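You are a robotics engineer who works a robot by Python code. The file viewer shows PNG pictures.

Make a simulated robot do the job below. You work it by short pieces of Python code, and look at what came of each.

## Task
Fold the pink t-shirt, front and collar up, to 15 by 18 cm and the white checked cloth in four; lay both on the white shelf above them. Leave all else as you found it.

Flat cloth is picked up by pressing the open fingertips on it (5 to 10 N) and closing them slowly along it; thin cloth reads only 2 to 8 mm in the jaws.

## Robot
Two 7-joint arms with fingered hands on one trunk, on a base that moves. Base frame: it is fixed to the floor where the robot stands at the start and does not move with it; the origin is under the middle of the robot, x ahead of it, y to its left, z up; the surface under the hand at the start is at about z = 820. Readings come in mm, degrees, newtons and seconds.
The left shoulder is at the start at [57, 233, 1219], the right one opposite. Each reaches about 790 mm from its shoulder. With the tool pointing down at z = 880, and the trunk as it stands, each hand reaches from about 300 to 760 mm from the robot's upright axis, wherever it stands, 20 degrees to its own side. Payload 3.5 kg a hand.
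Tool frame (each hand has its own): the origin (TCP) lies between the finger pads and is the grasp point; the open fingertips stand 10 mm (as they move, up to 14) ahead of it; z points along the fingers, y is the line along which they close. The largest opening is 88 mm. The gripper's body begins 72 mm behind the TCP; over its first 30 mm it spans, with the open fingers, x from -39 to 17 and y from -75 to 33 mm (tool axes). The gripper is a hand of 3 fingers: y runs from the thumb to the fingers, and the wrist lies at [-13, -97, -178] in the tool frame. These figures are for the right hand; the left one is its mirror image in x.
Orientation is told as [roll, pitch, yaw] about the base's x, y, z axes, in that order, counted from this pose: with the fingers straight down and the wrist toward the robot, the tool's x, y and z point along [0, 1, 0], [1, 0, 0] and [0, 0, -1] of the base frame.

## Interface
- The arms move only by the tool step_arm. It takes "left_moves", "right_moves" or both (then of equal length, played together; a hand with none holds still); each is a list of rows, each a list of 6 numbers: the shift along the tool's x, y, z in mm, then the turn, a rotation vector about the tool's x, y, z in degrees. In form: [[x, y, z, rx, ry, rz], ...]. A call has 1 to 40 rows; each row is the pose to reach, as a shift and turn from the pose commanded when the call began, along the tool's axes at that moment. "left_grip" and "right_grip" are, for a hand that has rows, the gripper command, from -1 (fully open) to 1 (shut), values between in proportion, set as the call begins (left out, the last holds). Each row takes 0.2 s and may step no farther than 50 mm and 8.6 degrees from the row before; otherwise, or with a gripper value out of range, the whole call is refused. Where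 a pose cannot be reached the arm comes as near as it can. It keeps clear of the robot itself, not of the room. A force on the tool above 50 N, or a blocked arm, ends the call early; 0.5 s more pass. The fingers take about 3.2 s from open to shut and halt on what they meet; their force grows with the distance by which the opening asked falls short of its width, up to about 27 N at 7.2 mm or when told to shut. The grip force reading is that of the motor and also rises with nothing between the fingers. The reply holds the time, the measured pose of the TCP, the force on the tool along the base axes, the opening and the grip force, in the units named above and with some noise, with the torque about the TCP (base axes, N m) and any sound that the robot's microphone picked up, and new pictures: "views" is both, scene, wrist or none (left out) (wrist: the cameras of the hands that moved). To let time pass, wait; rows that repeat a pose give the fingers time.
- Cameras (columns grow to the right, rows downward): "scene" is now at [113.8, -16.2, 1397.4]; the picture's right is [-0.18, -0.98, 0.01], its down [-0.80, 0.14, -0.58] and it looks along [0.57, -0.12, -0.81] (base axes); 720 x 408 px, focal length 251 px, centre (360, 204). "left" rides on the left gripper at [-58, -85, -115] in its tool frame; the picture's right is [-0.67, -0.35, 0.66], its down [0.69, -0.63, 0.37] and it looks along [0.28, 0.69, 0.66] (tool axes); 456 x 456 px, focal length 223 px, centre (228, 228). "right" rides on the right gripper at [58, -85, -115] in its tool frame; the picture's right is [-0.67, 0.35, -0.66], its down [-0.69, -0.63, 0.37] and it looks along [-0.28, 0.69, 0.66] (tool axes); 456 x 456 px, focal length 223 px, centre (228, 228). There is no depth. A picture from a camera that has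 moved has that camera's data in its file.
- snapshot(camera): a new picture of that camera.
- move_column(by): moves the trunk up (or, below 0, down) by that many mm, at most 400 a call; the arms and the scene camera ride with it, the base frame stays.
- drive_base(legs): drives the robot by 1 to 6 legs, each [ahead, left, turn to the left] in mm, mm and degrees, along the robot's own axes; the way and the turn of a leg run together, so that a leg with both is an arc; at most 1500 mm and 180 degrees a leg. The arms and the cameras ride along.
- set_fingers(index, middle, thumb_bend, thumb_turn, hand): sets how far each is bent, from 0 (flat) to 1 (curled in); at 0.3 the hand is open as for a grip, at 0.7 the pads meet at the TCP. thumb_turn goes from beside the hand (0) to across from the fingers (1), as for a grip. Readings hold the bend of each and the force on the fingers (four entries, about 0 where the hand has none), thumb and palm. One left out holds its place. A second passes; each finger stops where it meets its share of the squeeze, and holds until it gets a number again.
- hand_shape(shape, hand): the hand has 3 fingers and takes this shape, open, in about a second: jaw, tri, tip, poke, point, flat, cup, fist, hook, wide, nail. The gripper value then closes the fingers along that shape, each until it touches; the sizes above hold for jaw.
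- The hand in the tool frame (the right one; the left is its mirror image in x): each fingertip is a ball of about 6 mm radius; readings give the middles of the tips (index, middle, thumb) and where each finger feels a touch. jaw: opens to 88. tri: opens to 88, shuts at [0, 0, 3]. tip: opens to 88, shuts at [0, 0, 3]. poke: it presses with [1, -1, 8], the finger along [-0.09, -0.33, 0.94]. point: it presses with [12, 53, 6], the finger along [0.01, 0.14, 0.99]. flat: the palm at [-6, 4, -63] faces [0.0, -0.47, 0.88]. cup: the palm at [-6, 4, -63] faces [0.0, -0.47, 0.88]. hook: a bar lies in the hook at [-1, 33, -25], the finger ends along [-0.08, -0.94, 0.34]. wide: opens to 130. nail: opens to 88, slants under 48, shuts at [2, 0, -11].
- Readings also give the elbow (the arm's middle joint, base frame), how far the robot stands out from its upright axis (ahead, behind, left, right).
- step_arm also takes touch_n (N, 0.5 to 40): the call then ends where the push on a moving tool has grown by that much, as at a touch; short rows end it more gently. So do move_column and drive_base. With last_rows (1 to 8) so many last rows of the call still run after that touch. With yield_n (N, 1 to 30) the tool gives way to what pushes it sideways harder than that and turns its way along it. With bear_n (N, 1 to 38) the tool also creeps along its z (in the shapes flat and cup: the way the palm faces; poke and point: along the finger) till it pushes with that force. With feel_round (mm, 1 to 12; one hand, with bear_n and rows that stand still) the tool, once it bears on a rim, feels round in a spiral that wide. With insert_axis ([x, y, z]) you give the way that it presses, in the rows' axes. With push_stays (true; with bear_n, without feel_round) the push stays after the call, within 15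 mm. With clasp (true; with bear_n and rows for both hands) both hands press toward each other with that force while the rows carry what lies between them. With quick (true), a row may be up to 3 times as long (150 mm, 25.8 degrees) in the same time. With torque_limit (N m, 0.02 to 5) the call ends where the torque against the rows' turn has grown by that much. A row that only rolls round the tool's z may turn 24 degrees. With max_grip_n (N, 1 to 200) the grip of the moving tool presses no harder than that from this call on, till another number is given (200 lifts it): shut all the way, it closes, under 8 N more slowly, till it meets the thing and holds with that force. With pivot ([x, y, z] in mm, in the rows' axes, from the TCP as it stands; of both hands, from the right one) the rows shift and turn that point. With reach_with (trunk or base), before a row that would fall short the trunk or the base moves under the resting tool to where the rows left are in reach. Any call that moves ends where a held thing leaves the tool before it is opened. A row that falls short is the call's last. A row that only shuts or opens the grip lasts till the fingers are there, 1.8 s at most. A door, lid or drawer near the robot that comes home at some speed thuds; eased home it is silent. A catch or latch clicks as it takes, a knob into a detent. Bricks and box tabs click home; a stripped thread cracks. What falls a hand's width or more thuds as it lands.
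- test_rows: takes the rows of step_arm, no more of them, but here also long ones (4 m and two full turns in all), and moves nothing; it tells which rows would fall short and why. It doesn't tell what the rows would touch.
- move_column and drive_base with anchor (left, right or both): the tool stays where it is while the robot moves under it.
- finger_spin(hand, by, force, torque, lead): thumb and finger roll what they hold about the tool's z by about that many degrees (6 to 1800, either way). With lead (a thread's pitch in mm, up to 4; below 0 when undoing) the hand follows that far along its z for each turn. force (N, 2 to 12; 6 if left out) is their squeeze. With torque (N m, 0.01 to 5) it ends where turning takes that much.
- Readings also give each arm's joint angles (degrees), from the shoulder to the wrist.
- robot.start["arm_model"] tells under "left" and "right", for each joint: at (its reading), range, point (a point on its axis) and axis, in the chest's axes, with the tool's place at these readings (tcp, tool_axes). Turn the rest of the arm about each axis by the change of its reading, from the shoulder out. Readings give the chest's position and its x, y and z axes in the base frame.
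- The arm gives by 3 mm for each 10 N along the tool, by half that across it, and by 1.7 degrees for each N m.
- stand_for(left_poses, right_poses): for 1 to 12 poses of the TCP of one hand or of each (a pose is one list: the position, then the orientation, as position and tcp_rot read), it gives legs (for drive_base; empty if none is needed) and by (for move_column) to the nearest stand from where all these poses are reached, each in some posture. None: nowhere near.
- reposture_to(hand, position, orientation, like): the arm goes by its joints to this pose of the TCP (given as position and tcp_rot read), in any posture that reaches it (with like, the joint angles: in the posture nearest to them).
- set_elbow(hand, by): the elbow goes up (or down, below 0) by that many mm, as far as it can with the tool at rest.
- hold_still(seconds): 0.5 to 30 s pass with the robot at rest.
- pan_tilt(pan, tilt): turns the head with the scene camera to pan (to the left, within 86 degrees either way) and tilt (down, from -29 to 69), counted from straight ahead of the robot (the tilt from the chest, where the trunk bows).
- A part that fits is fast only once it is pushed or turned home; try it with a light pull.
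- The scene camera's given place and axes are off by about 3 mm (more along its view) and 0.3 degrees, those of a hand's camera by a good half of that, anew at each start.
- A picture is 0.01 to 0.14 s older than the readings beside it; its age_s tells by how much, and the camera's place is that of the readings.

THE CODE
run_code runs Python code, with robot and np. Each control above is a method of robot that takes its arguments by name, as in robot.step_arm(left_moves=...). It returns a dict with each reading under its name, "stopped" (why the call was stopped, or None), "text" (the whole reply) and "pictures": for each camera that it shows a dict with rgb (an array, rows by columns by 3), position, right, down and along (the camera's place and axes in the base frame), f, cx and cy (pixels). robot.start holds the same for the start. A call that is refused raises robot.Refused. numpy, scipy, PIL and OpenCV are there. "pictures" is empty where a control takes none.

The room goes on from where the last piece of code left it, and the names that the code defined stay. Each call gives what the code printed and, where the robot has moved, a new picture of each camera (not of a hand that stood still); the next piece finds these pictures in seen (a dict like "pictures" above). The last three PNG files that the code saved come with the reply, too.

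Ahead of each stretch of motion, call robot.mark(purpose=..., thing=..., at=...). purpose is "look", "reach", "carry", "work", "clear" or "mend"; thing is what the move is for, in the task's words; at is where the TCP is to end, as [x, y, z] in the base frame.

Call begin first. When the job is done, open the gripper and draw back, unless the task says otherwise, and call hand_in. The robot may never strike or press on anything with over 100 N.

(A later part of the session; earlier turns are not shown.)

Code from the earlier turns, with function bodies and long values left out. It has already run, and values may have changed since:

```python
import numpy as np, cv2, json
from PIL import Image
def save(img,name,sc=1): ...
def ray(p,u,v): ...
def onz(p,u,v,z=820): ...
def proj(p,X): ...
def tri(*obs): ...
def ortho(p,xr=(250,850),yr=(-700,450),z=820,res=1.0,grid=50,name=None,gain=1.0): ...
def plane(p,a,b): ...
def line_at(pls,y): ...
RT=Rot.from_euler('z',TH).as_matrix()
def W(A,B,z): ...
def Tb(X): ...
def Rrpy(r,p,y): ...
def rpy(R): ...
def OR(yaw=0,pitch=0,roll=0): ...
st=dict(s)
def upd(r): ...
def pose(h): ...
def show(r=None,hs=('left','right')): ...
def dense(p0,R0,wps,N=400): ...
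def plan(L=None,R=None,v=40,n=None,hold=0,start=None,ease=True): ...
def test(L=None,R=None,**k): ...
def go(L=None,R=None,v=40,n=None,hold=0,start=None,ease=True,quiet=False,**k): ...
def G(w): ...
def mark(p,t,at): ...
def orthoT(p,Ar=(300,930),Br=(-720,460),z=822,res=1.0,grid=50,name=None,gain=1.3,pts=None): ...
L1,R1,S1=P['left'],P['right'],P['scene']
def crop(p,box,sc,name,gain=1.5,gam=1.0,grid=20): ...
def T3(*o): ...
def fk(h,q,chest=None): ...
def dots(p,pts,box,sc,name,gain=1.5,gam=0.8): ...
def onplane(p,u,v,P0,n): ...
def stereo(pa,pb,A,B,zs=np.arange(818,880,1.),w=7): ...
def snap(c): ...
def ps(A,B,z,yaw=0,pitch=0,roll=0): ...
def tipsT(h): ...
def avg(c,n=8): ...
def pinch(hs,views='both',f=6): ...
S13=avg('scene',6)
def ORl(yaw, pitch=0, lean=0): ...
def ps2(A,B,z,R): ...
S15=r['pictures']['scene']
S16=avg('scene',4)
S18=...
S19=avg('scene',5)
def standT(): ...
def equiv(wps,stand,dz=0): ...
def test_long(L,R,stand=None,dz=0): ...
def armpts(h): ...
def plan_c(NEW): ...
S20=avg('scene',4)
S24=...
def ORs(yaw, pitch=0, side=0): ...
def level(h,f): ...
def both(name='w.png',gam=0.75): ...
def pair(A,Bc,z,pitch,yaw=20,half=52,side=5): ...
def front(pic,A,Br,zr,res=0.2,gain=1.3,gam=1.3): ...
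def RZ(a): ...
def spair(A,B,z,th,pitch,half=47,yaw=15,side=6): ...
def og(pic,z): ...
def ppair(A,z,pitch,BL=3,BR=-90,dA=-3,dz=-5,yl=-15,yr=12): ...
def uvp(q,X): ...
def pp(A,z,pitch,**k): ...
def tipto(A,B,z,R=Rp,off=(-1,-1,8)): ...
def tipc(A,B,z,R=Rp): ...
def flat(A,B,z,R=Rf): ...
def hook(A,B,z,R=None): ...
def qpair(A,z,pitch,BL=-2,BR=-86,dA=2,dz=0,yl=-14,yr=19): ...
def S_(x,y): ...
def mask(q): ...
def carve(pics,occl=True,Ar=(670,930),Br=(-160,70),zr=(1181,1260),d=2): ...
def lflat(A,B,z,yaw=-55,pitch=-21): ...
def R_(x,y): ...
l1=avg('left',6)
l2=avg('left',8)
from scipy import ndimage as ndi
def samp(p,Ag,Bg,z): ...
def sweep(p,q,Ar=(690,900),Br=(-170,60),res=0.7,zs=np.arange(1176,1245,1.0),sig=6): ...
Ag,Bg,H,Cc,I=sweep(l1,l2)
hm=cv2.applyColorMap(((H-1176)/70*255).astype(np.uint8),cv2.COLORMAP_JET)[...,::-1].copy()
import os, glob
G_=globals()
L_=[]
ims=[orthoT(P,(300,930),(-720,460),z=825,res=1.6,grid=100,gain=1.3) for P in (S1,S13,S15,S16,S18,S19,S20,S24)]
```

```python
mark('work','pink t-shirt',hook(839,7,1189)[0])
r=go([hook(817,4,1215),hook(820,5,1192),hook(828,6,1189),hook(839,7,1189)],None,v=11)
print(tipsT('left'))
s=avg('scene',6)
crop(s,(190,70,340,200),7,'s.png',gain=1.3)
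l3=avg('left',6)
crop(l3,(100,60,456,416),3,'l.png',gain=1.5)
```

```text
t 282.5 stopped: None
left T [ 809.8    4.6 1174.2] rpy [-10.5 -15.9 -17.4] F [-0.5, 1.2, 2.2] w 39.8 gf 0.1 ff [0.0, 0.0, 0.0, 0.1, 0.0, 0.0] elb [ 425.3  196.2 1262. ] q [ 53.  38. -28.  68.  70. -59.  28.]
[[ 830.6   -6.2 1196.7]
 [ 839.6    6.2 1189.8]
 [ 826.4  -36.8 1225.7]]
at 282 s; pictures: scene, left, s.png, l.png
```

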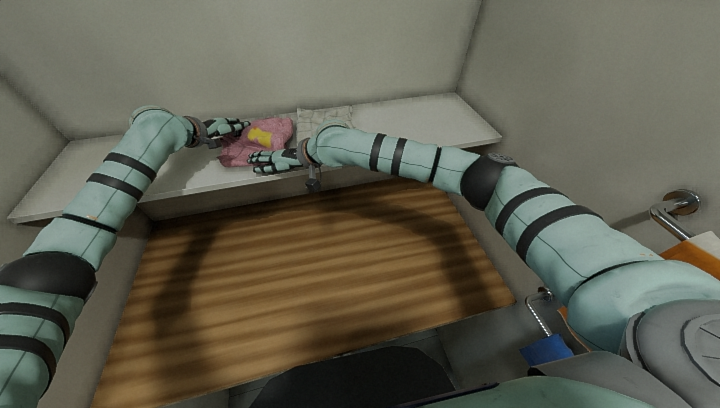

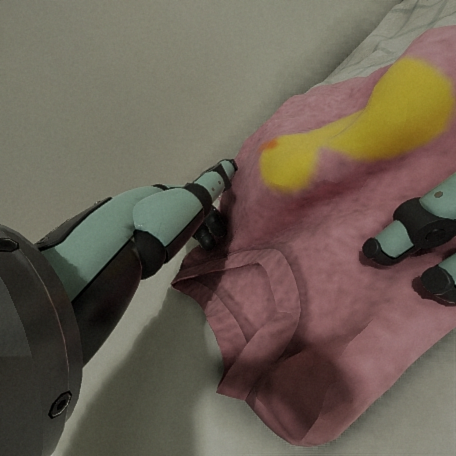

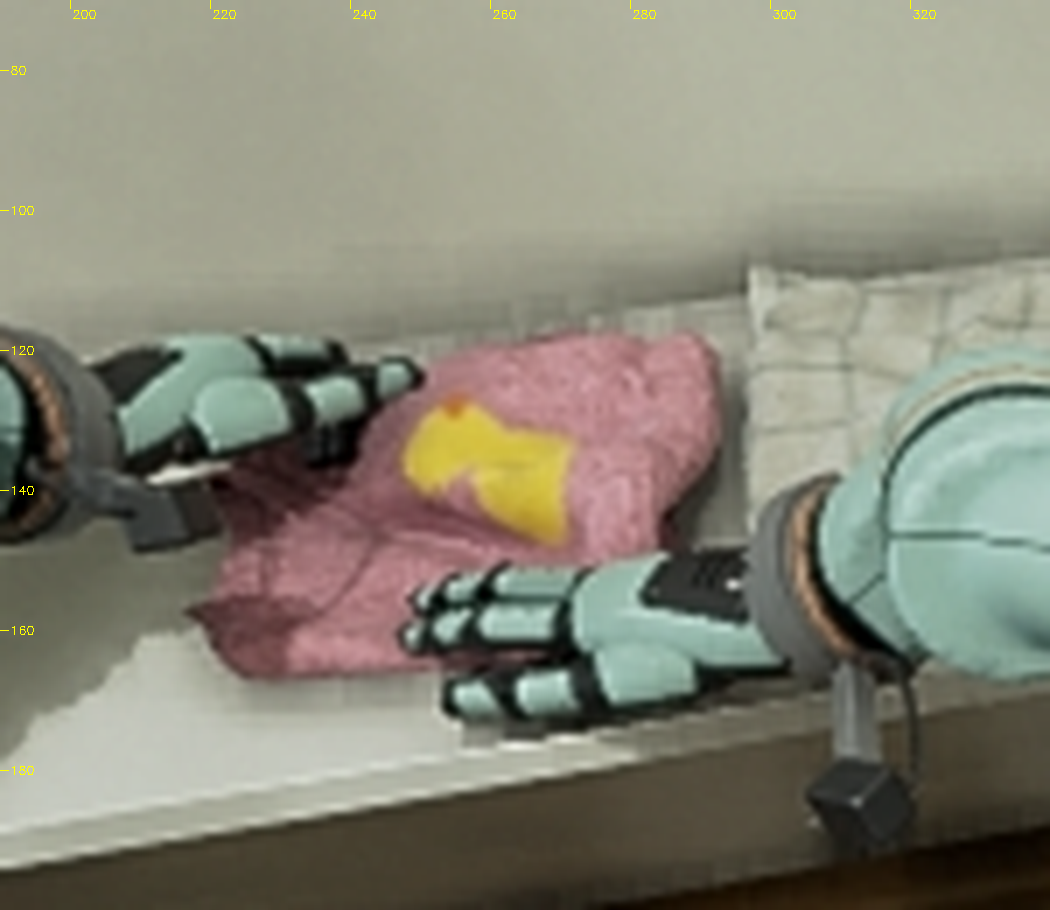

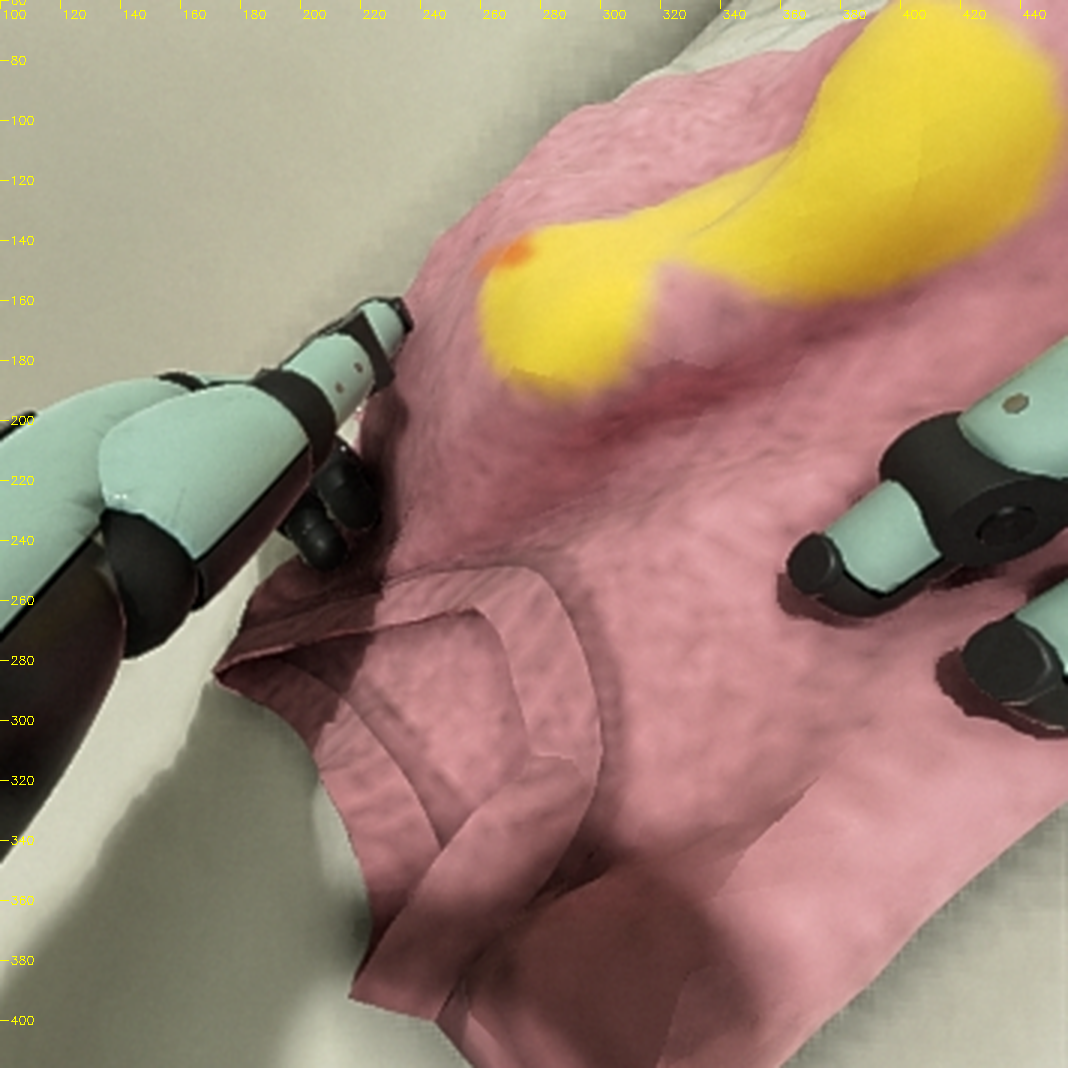

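```python
mark('clear','pink t-shirt',hook(866,-5,1275)[0])
r=go([hook(842,8,1205),hook(850,6,1245)],None,v=20)
l4=avg('left',8)
r=go([hook(868,-15,1280)],None,v=20)
l5=avg('left',8)
s=avg('scene',6)
crop(s,(190,70,340,200),7,'s.png',gain=1.3)
a=crop(l4,(180,120,456,456),3,None,gain=1.5);b=crop(l5,(180,120,456,456),3,None,gain=1.5)
Image.fromarray(np.hstack([a,b])).save('l.png')
```

```text
t 283.8 stopped: None
left T [ 820.5    3.3 1229.3] rpy [-11.1 -15.4 -17.2] F [-1.4, 0.6, 3.3] w 40.0 gf 0.0 ff [0.1, 0.0, 0.0, 0.1, 0.0, 0.1] elb [ 440.1  189.8 1293. ] q [ 60.  38. -28.  66.  75. -65.  29.]
t 285.0 stopped: None
left T [ 838.6  -17.4 1264.2] rpy [-10.6 -15.3 -17.4] F [-1.1, 0.4, -0.3] w 40.0 gf 0.1 ff [0.1, 0.1, 0.1, 0.1, 0.0, 0.1] elb [ 458.5  161.8 1322. ] q [ 67.  35. -28.  58.  76. -67.  28.]
at 285 s; pictures: scene, left, s.png, l.png
```

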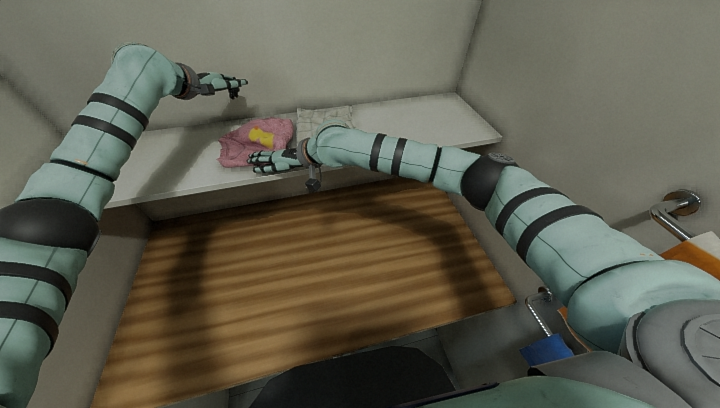

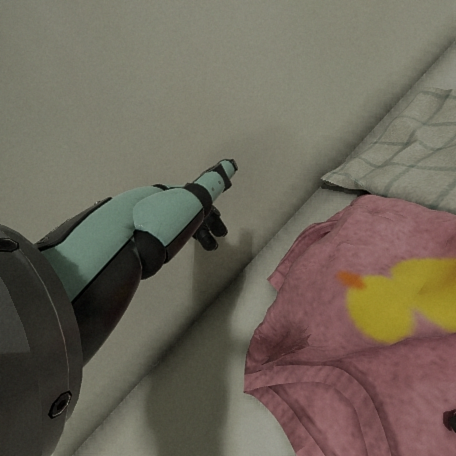

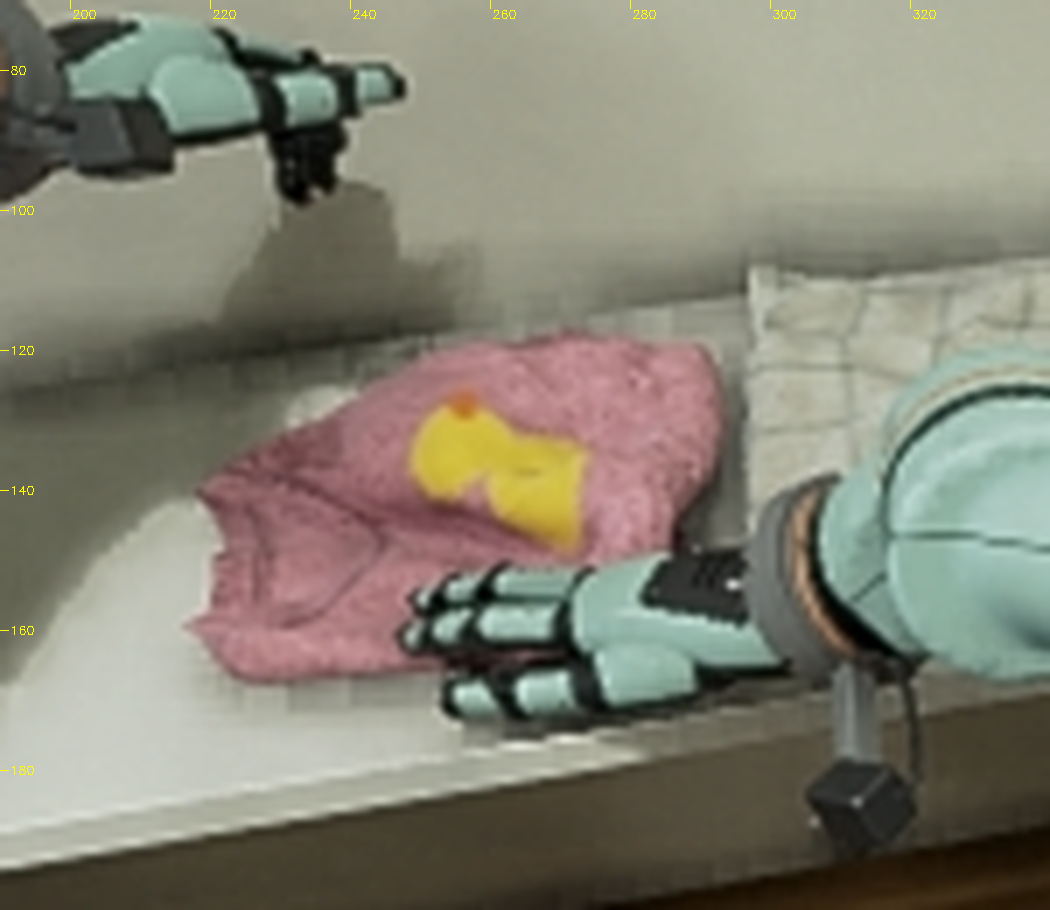

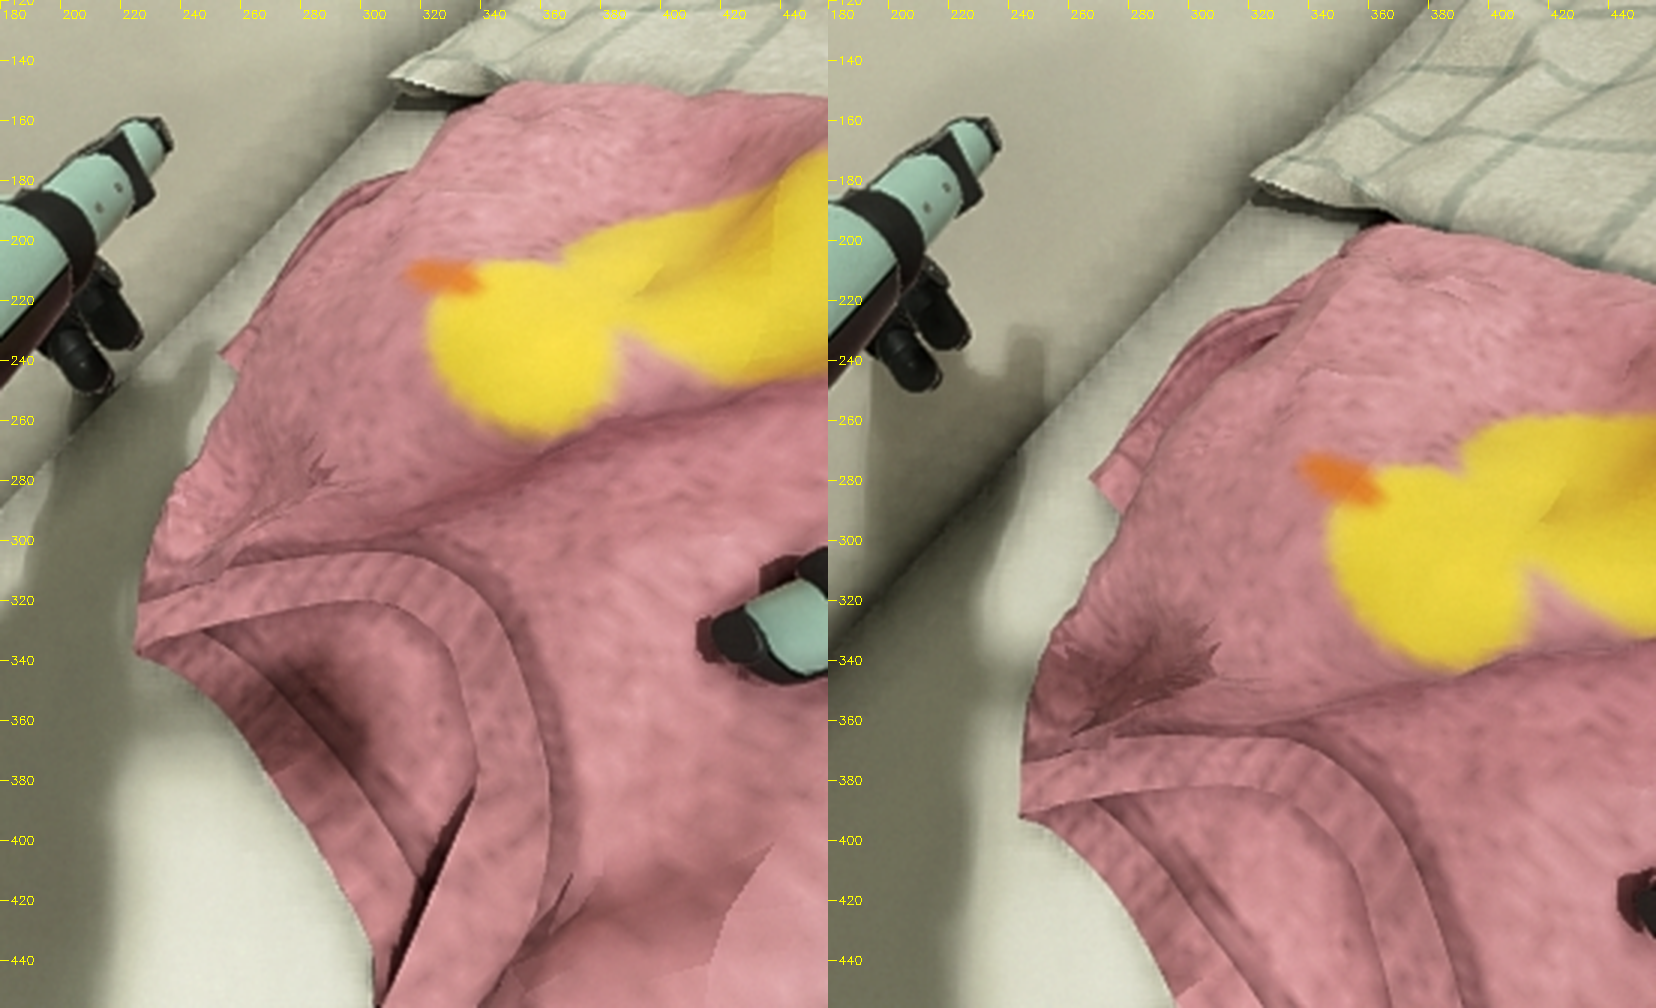

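```python
print('hem corner',T3((l4,253,237.5),(l5,267,279)))
print('collar tip',T3((l4,225,338),(l5,244,392),(s,218,140)))
print('beak',T3((l4,329,212),(l5,351,279),(s,256.3,127.8)))
print('white corner',T3((l4,309,145.5),(l5,321,179)))
print('hem bend',T3((l4,298,181),(l5,312,224)))
Ag,Bg,H,Cc,I=sweep(l4,l5)
print('   ',*['%4d'%b for b in range(40,-160,-10)])
for a in range(880,730,-10):
    i=int((900-a)/0.7)
    print(a,*[('%4d'%(H[i,int((60-b)/0.7)]-1180) if Cc[i,int((60-b)/0.7)]>0.45 else '   .') for b in range(40,-160,-10)])
a=orthoT(s,(660,940),(-180,90),z=1200,res=0.35,gain=1.3,grid=50,name=None)
b=orthoT(l5,(660,940),(-180,90),z=1200,res=0.35,gain=1.6,grid=50,name=None)
Image.fromarray(np.hstack([a,b])).save('o.png')
```

```text
hem corner (array([ 881.8,  -31.3, 1193.7]), [0.2, 0.2])
collar tip (array([ 823.5,   46. , 1192.3]), [1.0, 0.6, 0.4])
beak (array([ 795.4,  -61.4, 1228.6]), [0.6, 0.3, 0.4])
white corner (array([ 920.3, -166.1, 1198.7]), [0.2, 0.2])
hem bend (array([ 870.8,  -99.1, 1208.9]), [0.3, 0.3])
      40   30   20   10    0  -10  -20  -30  -40  -50  -60  -70  -80  -90 -100 -110 -120 -130 -140 -150
880    .    .    .    .    .   45   29   13   14   13   18   21   22   24   25    .    .    .   16   11
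870   64    .    .    .    .   36   13   14    .    .    .   22   23   26   26   26    .    .    .   13
860    .    .   51    .    .   42   53    .    .    6    .   58    .    1   27    .   34    .    .    .
850    .    .   63   54    .   23   26    .   64   63   63    .    .   40   50   44    .    .    .   29
840    .    .   52    .   20   24    .   35    .   45   46   46   42    .    .   61   57   33   31    .
830    .   12   13   13   14   23    .   38   43   45   47   47   44    .    .   44    .   34   30    .
820    9    8   10    .   17   20   35   40   44   46   46   47   48   47   45   43   38   35    .   56
810   -3    2    5   10   18   23   34   39   44   47   47   48   48   45   43   41   37   33    .   55
800    0    2    2    2   10   10   33   39   45   47   48   47   45   42   38   35   33   31    .    .
790    5    5    5    1    3    5    6   34   41   47   47   43   39   34   31   31   31   30    .    .
780    .    7    7    2    2    5    6    7   38   41   46   41   33   30   29   29    .    .    .    .
770    .    .    .    2    3    6    8    9    8   28   27   35   32    0    .    .    .    .    .    .
760    .    .    .    .    7    8   11   12   11   10   21   32    .    .    .    .    .    .    .    .
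750    .    .    .    .    .   13   11   12   12   -4    .    .    .    .    .    .    .    .    .    .
740    .    .    .    .    .    .   45   11   10    .    .    .    .    .    .    .    .    .    .    .
at 285 s; pictures: o.png
```

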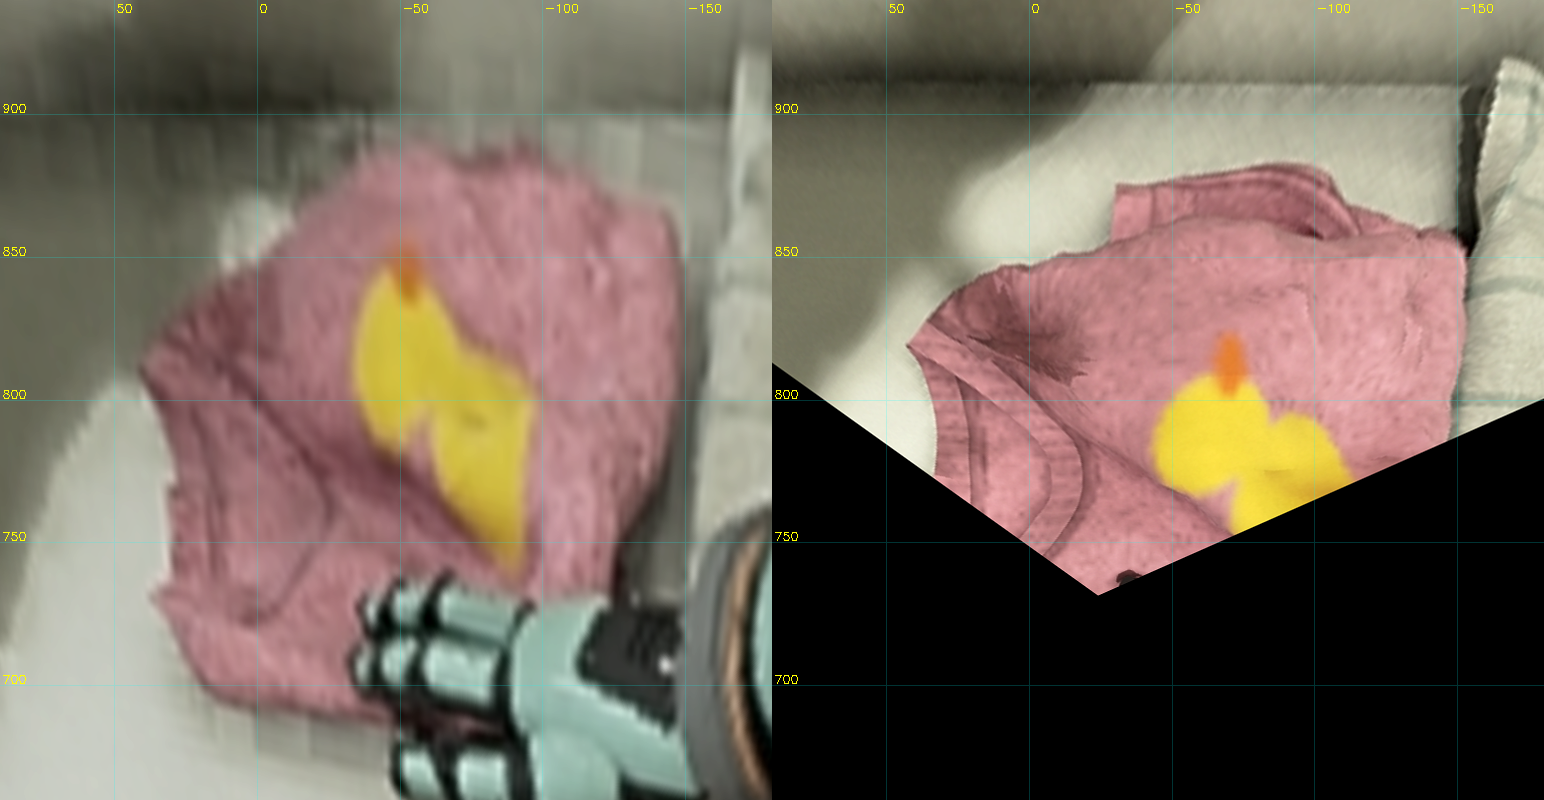

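```python
def br(p,g=1.5): return (p['rgb'].astype(float)*g).clip(0,255).astype(np.uint8)
def sheet(names,name,cols=4):
    ims=[]
    for n in names:
        im=np.ascontiguousarray(br(globals()[n]));cv2.putText(im,n,(5,20),0,0.7,(255,255,0),2);ims.append(im)
    while len(ims)%cols: ims.append(np.zeros_like(ims[0]))
    Image.fromarray(np.vstack([np.hstack(ims[i:i+cols]) for i in range(0,len(ims),cols)])).save(name)
sheet(['L7','R7','L8','R8','L9','R9','L10','R10','L11','R11','L12','R12'],'rev1.png')
sheet(['L13','L14','L15','L16','L17','R17','L18','R18','L19','R19','L25','R25'],'rev2.png')
sheet(['S5','S6','S7','S8','S9','S10','S25','S26'],'rev3.png',2)
```

```text
at 285 s; pictures: rev1.png, rev2.png, rev3.png
```

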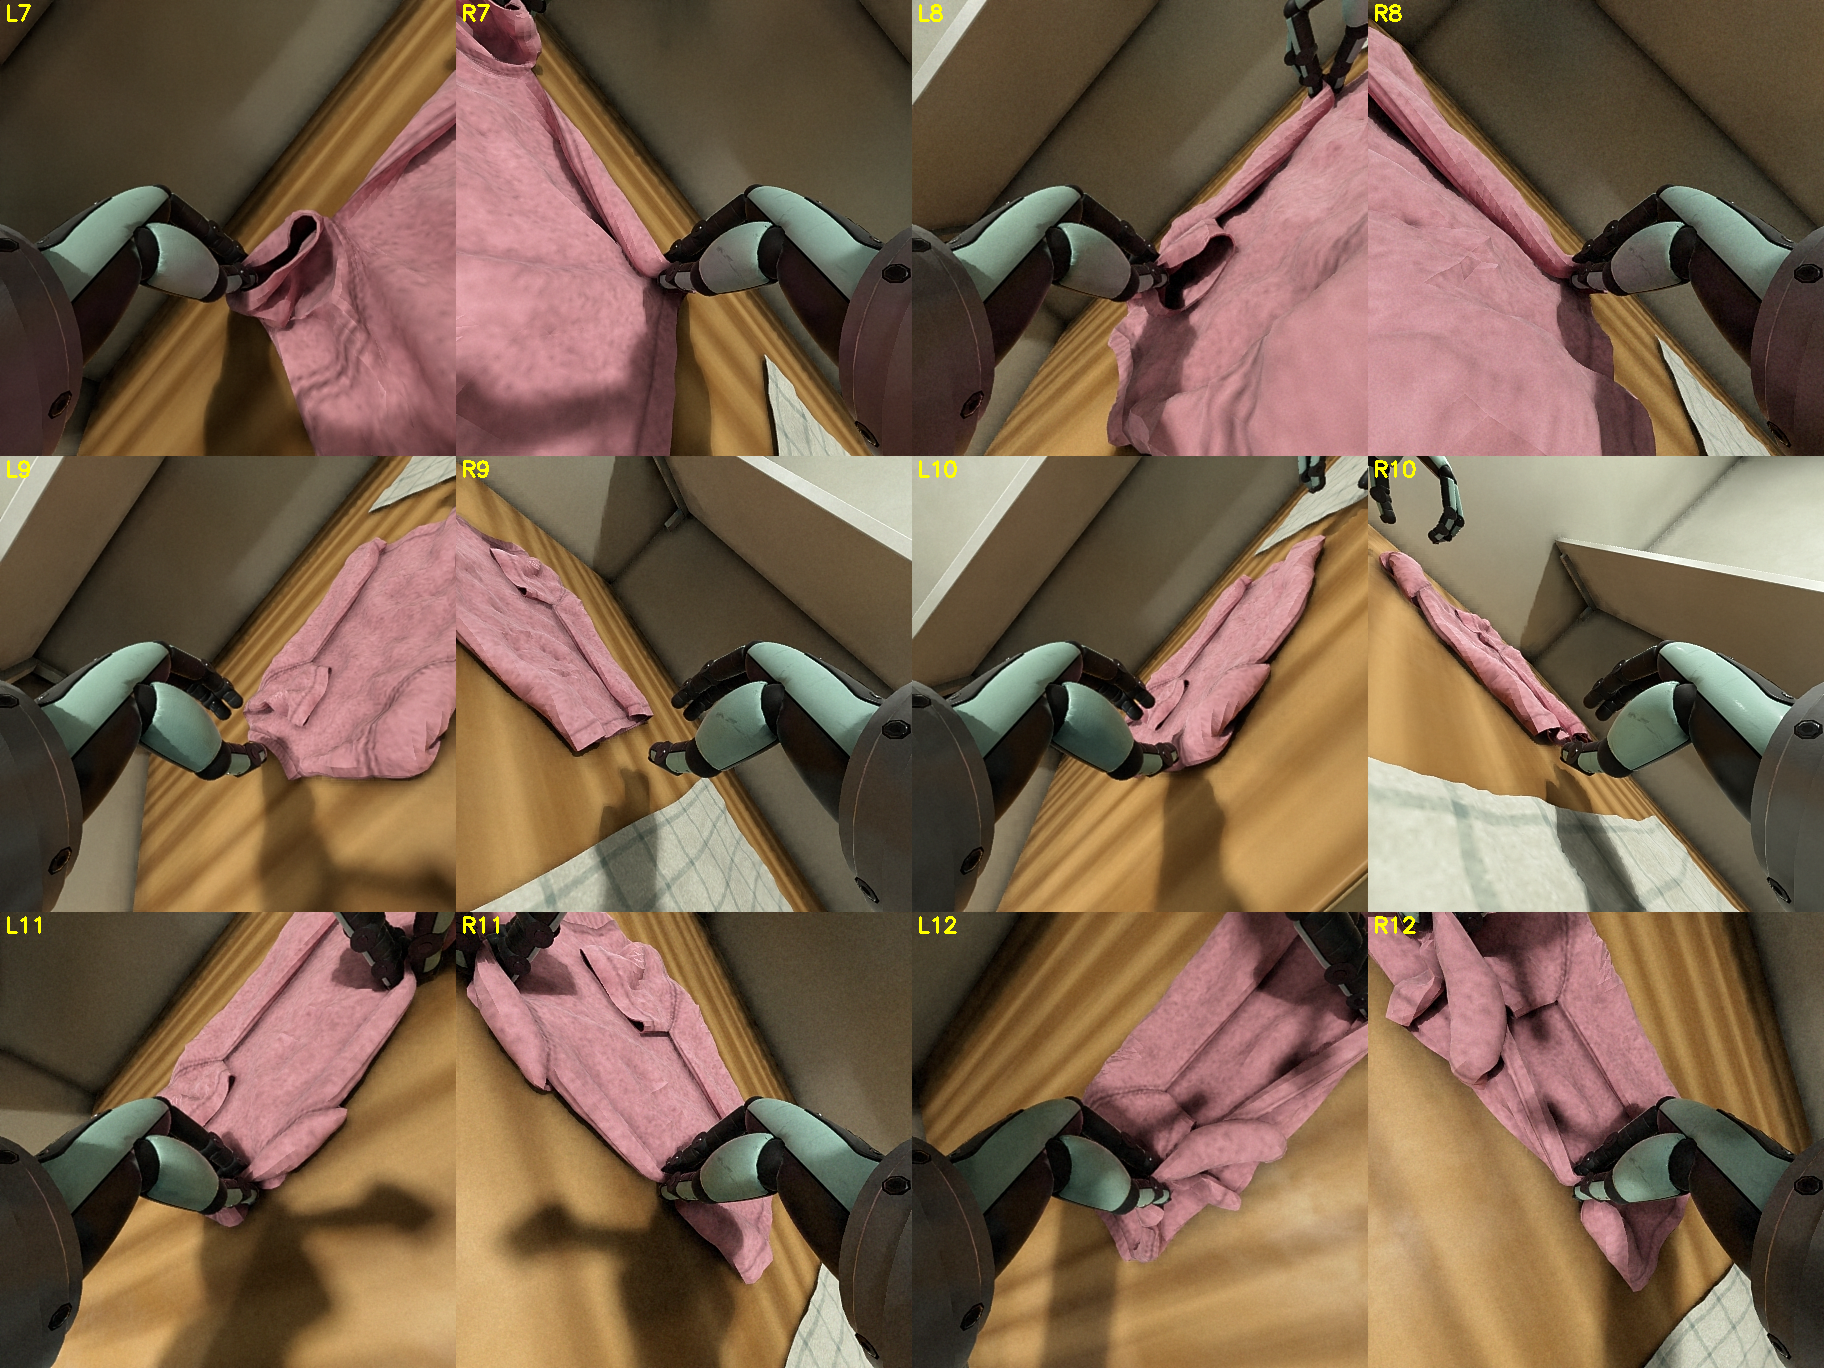

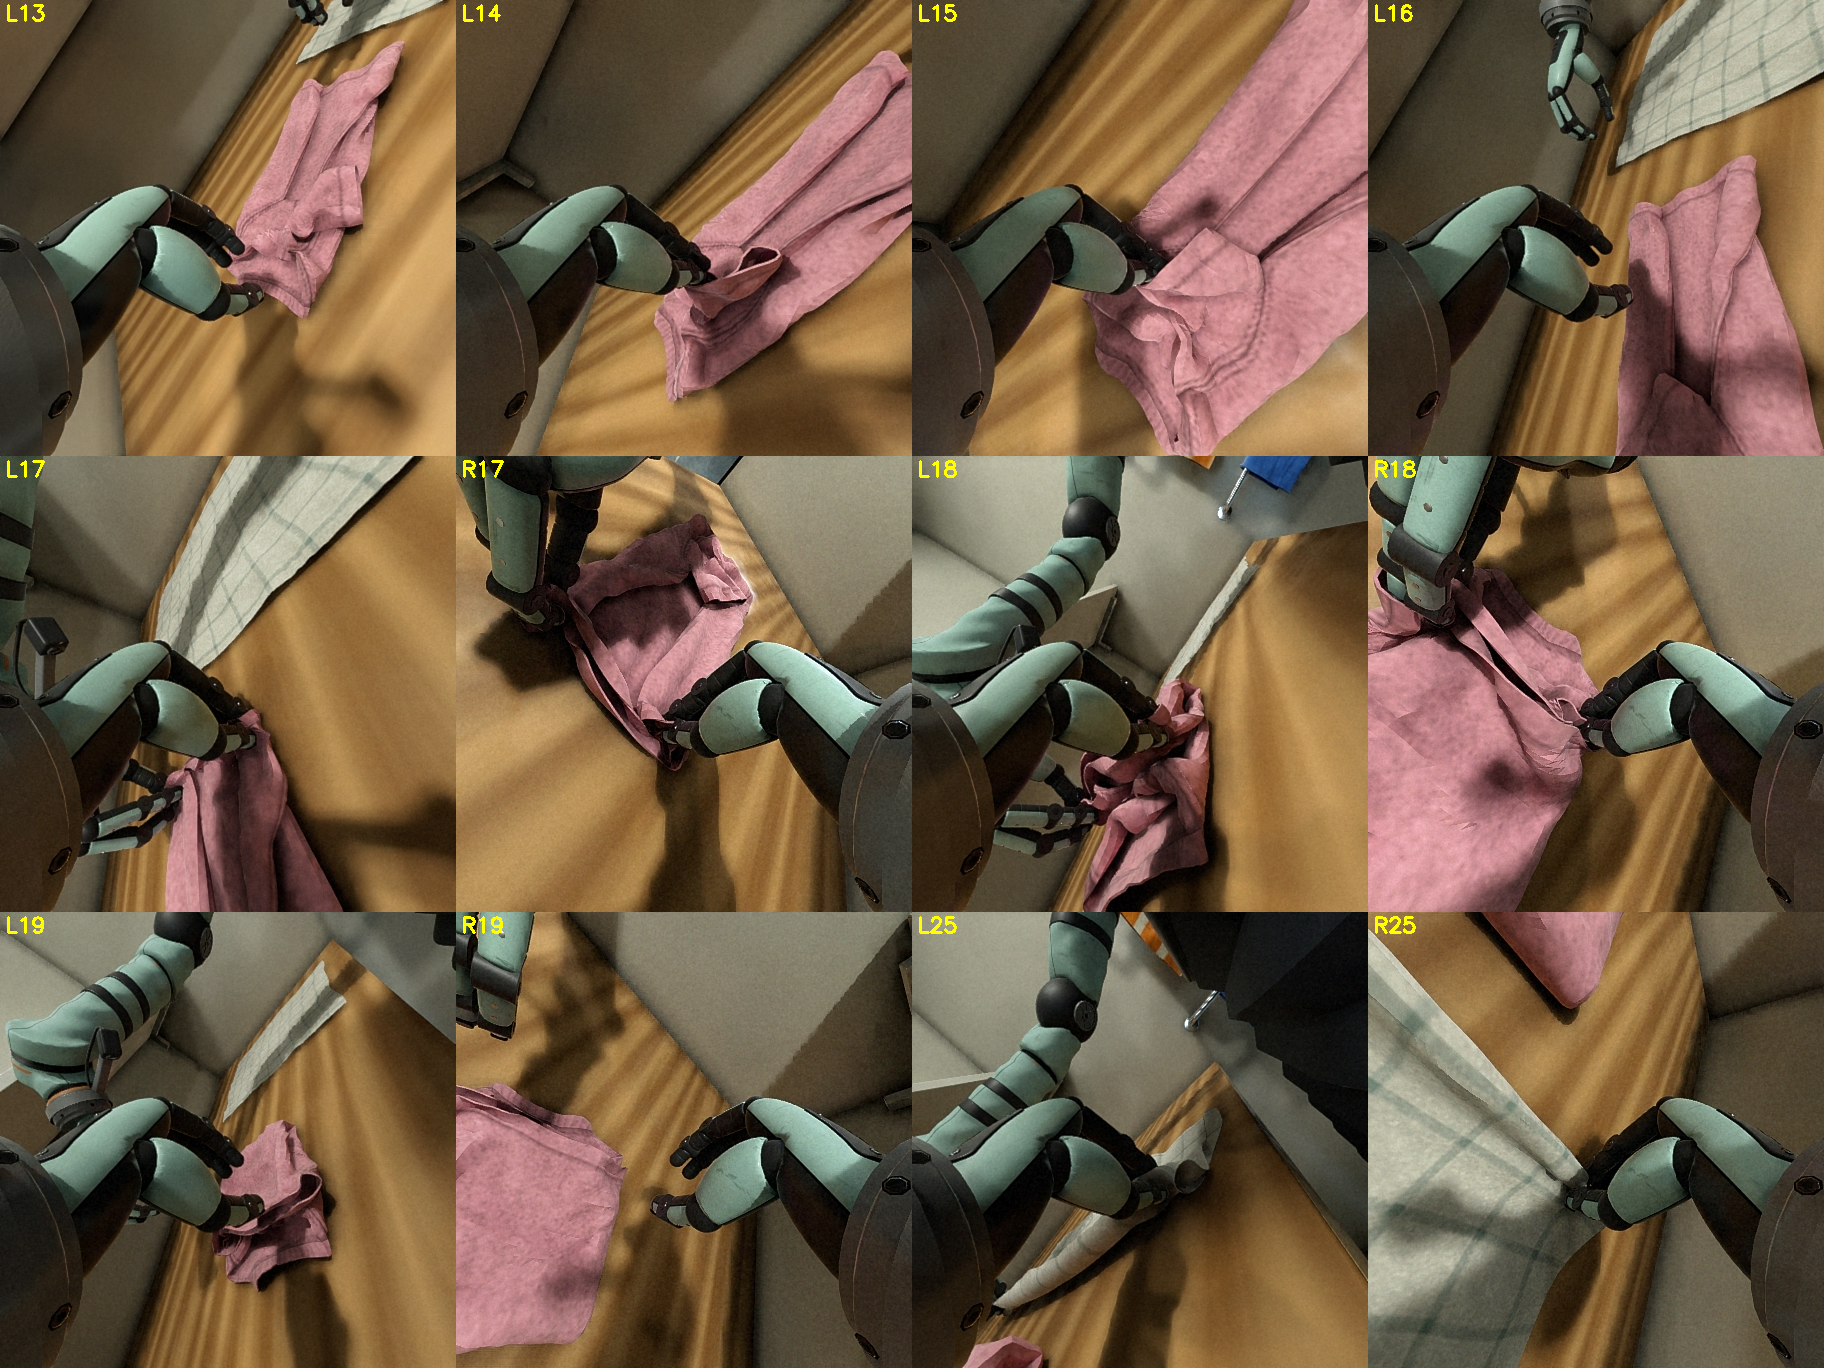

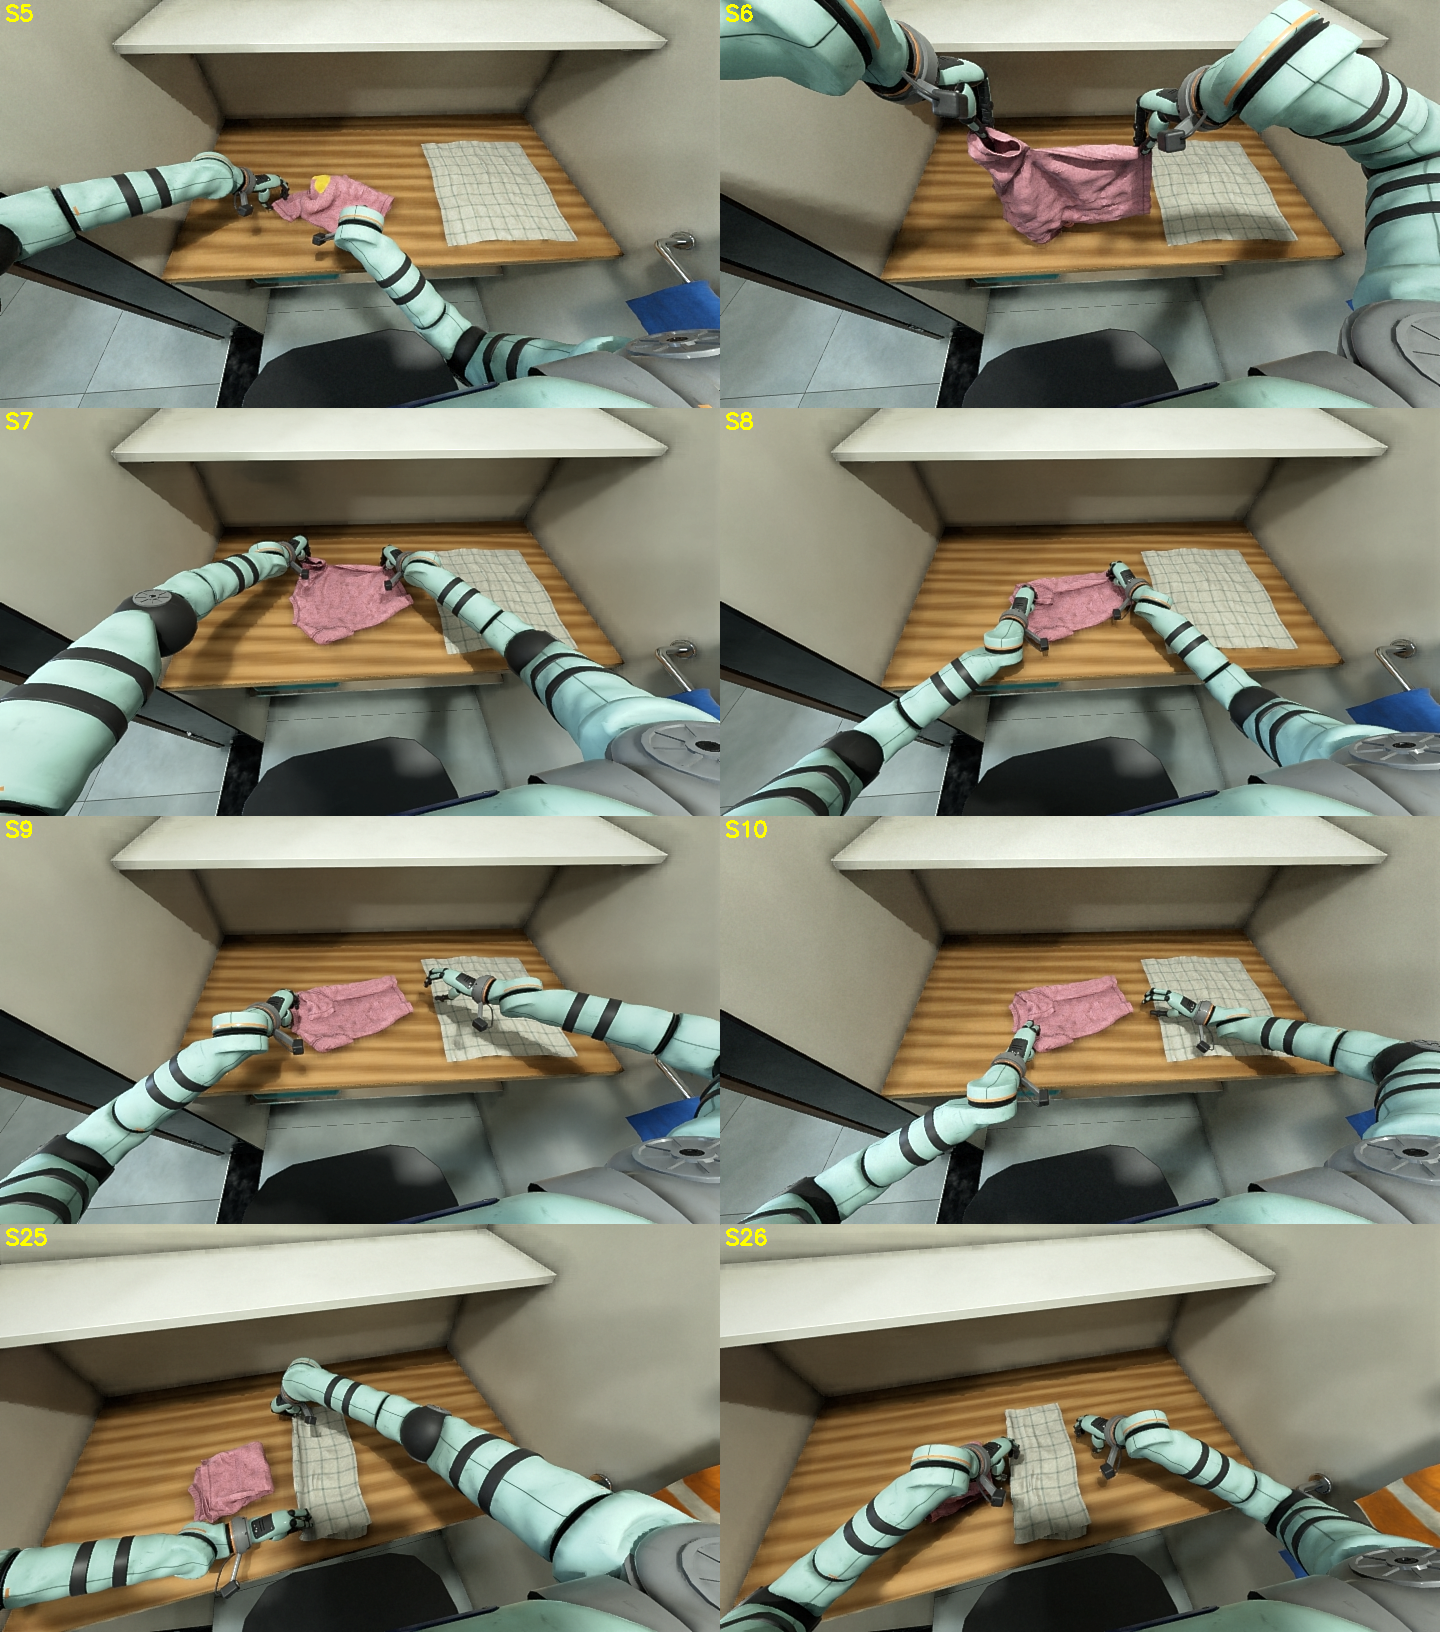

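```python
import linecache
fn=go.__code__.co_filename;print(fn, hook.__code__.co_filename, sheet.__code__.co_filename)
ks=[k for k in linecache.cache if k[:4]==fn[:4]]
print(len(ks),ks[:3],ks[-3:])
```

```text
code4 code120 code153
155 ['code0', 'code1', 'code2'] ['code152', 'code153', 'code154']
at 285 s; pictures: none, as the robot has not moved
```

```python
import re
am=robot.start['arm_model']
print([j['range'] for j in am['left']['joints']] if 'joints' in am['left'] else am['left'])
print([k for k in st if not k.startswith(('left','right'))])
print({k:st[k] for k in st if not k.startswith(('left','right')) and k!='text'})
```

```text
{'at': [106.42, 27.79, -82.45, 100.95, 96.33, -101.37, 130.19], 'range': [[-66.0, 170.0], [-23.0, 147.0], [-147.0, 147.0], [2.0, 144.0], [-164.0, 164.0], [-164.0, 164.0], [-172.0, 172.0]], 'point': [[37.3, 174.9, 0.7], [56.4, 234.8, 25.1], [141.5, 243.3, 54.1], [344.1, 234.7, 118.6], [367.6, 142.0, 111.0], [359.1, -49.1, 76.9], [396.1, -49.2, 36.2]], 'axis': [[0.0005, -0.9558, -0.294], [-0.2846, -0.282, 0.9162], [-0.9422, -0.0941, -0.3216], [0.3054, 0.1541, -0.9397], [0.0435, 0.9835, 0.1754], [-0.8261, 0.5585, -0.0752], [-0.6718, 0.0017, 0.7407]], 'slides': [False, False, False, False, False, False, False], 'tcp': [471.7, -62.2, -91.3], 'tool_axes': [[-0.0001, 1.0, -0.0024], [0.9959, 0.0003, 0.0908], [0.0908, -0.0023, -0.9959]]}
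['stopped', 'text', 'time_s', 'trunk travel left (down, up)', 'robot x, y, heading', 'stands out', 'chest position', 'chest axes', 'head pan, tilt', 'pictures', 'arm_model', 'the left forearm leant on something, up to 12 N', 'stopped in row 7 (left hand)', 'stopped in row 7 (right hand)', 'stopped in row 4 (left hand)']
{'stopped': None, 'time_s': 285.0, 'trunk travel left (down, up)': [-446.0, 9.0], 'robot x, y, heading': [106.6, -164.7, -10.9], 'stands out': [760.0, 240.0, 420.0, 340.0], 'chest position': [83.8, -161.6, 1371.3], 'chest axes': [[0.9819, -0.1895, -0.0036], [0.1895, 0.9819, -0.0008], [0.0037, 0.0001, 1.0]], 'head pan, tilt': [-10.3, 49.2], 'pictures': {'scene': {'position': array([ 113.8,  -16.2, 1397.4]), 'right': array([-0.2, -1. ,  0. ]), 'down': array([-0.8,  0.1, -0.6]), 'along': array([ 0.6, -0.1, -0.8]), 'f': 250.6, 'cx': 360.0, 'cy': 204.0, 'age_s': 0.03, 'rgb': array([[[121, 124, 109],
        [115, 117, 103],
        [114, 116, 102],
        ...,
        [108, 107,  96],
        [109, 108,  97],
        [109, 110,  97]],

       [[116, 117, 103],
        [115, 116, 103],
        [116, 116, 102],
        ...,
        [108, 108,  95],
        [108, 108,  95],
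        [110, 110,  97]],

       [[114, 115, 101],
        [114, 115, 102],
        [117, 117, 103],
        ...,
        [109, 110,  96],
        [109, 109,  96],
        [111, 111,  98]],

       ...,

       [[ 84,  94,  90],
        [ 87,  95,  91],
        [ 88,  96,  94],
        ...,
        [105, 111, 107],
        [105, 111, 107],
        [106, 112, 109]],

       [[ 84,  94,  91],
        [ 85,  94,  91],
        [ 86,  94,  91],
        ...,
        [107, 113, 109],
        [107, 113, 109],
        [107, 113, 108]],

       [[ 83,  95,  90],
        [ 83,  95,  92],
        [ 83,  94,  91],
        ...,
        [109, 114, 111],
        [109, 114, 111],
        [106, 111, 108]]], shape=(408, 720, 3), dtype=uint8)}, 'right': {'position': array([ 270.1, -380.6, 1144.9]), 'right': array([ 0.3, -0.7,  0.7]), 'down': array([-0.6, -0.7, -0.4]), 'along': array([ 0.7, -0.3, -0.7]), 'f': 222.7, 'cx': 228.0, 'cy': 228.0, 'age_s': 0.021, 'rgb': array([[[ 69,  47,  47],
        [ 71,  48,  48],
        [ 56,  32,  34],
        ...,
        [132, 136, 121],
        [134, 137, 123],
        [135, 137, 125]],

       [[ 70,  44,  46],
        [ 77,  51,  54],
        [ 74,  49,  51],
        ...,
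        [134, 134, 120],
        [133, 133, 121],
        [136, 138, 126]],

       [[ 69,  44,  45],
        [ 74,  48,  50],
        [ 81,  54,  57],
        ...,
        [136, 136, 124],
        [133, 132, 124],
        [135, 135, 124]],

       ...,

       [[ 40,  45,  41],
        [ 43,  47,  43],
        [ 38,  43,  40],
        ...,
        [ 33,  33,  30],
        [ 32,  31,  30],
        [ 29,  29,  27]],

       [[ 35,  39,  36],
        [ 39,  45,  40],
        [ 35,  41,  38],
        ...,
        [ 28,  30,  29],
        [ 28,  29,  28],
        [ 31,  30,  32]],

       [[ 30,  36,  34],
        [ 36,  41,  40],
        [ 37,  43,  40],
        ...,
        [ 27,  32,  29],
        [ 29,  32,  30],
        [ 32,  31,  32]]], shape=(456, 456, 3), dtype=uint8)}, 'left': {'position': array([ 377.5, -124.3, 1177.9]), 'right': array([-0.3, -0.7, -0.7]), 'down': array([-0.6,  0.7, -0.4]), 'along': array([ 0.7,  0.3, -0.7]), 'f': 222.7, 'cx': 228.0, 'cy': 228.0, 'age_s': 0.043, 'rgb': array([[[122, 125, 108],
        [126, 125, 110],
        [124, 123, 109],
        ...,
        [ 88,  62,  32],
        [ 92,  67,  36],
        [ 95,  68,  35]],

       [[124, 126, 110],
        [125, 126, 110],
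        [124, 125, 109],
        ...,
        [ 88,  63,  33],
        [ 92,  66,  36],
        [ 95,  69,  37]],

       [[130, 132, 112],
        [128, 128, 111],
        [127, 128, 112],
        ...,
        [ 91,  64,  34],
        [ 94,  67,  36],
        [ 95,  70,  38]],

       ...,

       [[ 29,  29,  26],
        [ 31,  30,  29],
        [ 31,  32,  28],
        ...,
        [ 22,  28,  42],
        [ 22,  29,  43],
        [ 23,  29,  45]],

       [[ 28,  27,  26],
        [ 28,  28,  27],
        [ 29,  29,  26],
        ...,
        [ 22,  26,  41],
        [ 22,  28,  42],
        [ 25,  31,  44]],

       [[ 28,  28,  24],
        [ 28,  29,  26],
        [ 30,  28,  26],
        ...,
        [ 21,  27,  42],
        [ 21,  27,  41],
        [ 22,  28,  41]]], shape=(456, 456, 3), dtype=uint8)}}, 'arm_model': {'left': {'at': [106.42, 27.79, -82.45, 100.95, 96.33, -101.37, 130.19], 'range': [[-66.0, 170.0], [-23.0, 147.0], [-147.0, 147.0], [2.0, 144.0], [-164.0, 164.0], [-164.0, 164.0], [-172.0, 172.0]], 'point': [[37.3, 174.9, 0.7], [56.4, 234.8, 25.1], [141.5, 243.3, 54.1], [344.1, 234.7, 118.6], [367.6, 142.0, 111.0], [359.1, -49.1, 76.9], [396.1, -49.2, 36.2]], 'axis': [[0.0005, -0.9558, -0.294], [-0.2846, -0.282, 0.9162], [-0.9422, -0.0941, -0.3216], [0.3054, 0.1541, -0.9397], [0.0435, 0.9835, 0.1754], [-0.8261, 0.5585, -0.0752], [-0.6718, 0.0017, 0.7407]], 'slides': [False, False, False, False, False, False, False], 'tcp': [471.7, -62.2, -91.3], 'tool_axes': [[-0.0001, 1.0, -0.0024], [0.9959, 0.0003, 0.0908], [0.0908, -0.0023, -0.9959]]}, 'right': {'at': [22.72, 134.21, -46.84, 130.75, 86.62, -16.0, 45.81], 'range': [[-66.0, 170.0], [-23.0, 147.0], [-147.0, 147.0], [2.0, 144.0], [-164.0, 164.0], [-164.0, 164.0], [-172.0, 172.0]], 'point': [[37.3, -171.1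, 1.3], [45.0, -238.0, 2.9], [29.0, -303.6, 62.9], [17.2, -468.7, 196.6], [101.6, -477.9, 152.1], [254.0, -447.0, 35.5], [291.0, -447.1, -5.3]], 'axis': [[-0.0008, -0.9549, 0.2971], [-0.9216, -0.1146, -0.3708], [-0.177, -0.7261, 0.6644], [0.436, 0.5473, 0.7144], [0.784, 0.1587, -0.6001], [0.7964, -0.6029, 0.0475], [0.6714, -0.0011, -0.7411]], 'slides': [False, False, False, False, False, False, False], 'tcp': [366.6, -434.6, -132.9], 'tool_axes': [[-0.0006, 1.0, -0.0021], [0.9959, 0.0008, 0.0902], [0.0902, -0.002, -0.9959]]}}, 'the left forearm leant on something, up to 12 N': '', 'stopped in row 7 (left hand)': 'the held thing left the tool; the commanded pose is now the measured one', 'stopped in row 7 (right hand)': 'the held thing left the tool; the commanded pose is now the measured one', 'stopped in row 4 (left hand)': "the force on the tool changed by as much as was asked; the commanded pose now lies on the row's line, as far along as the tool got"}
at 285 s; pictures: none, as the robot has not moved
```

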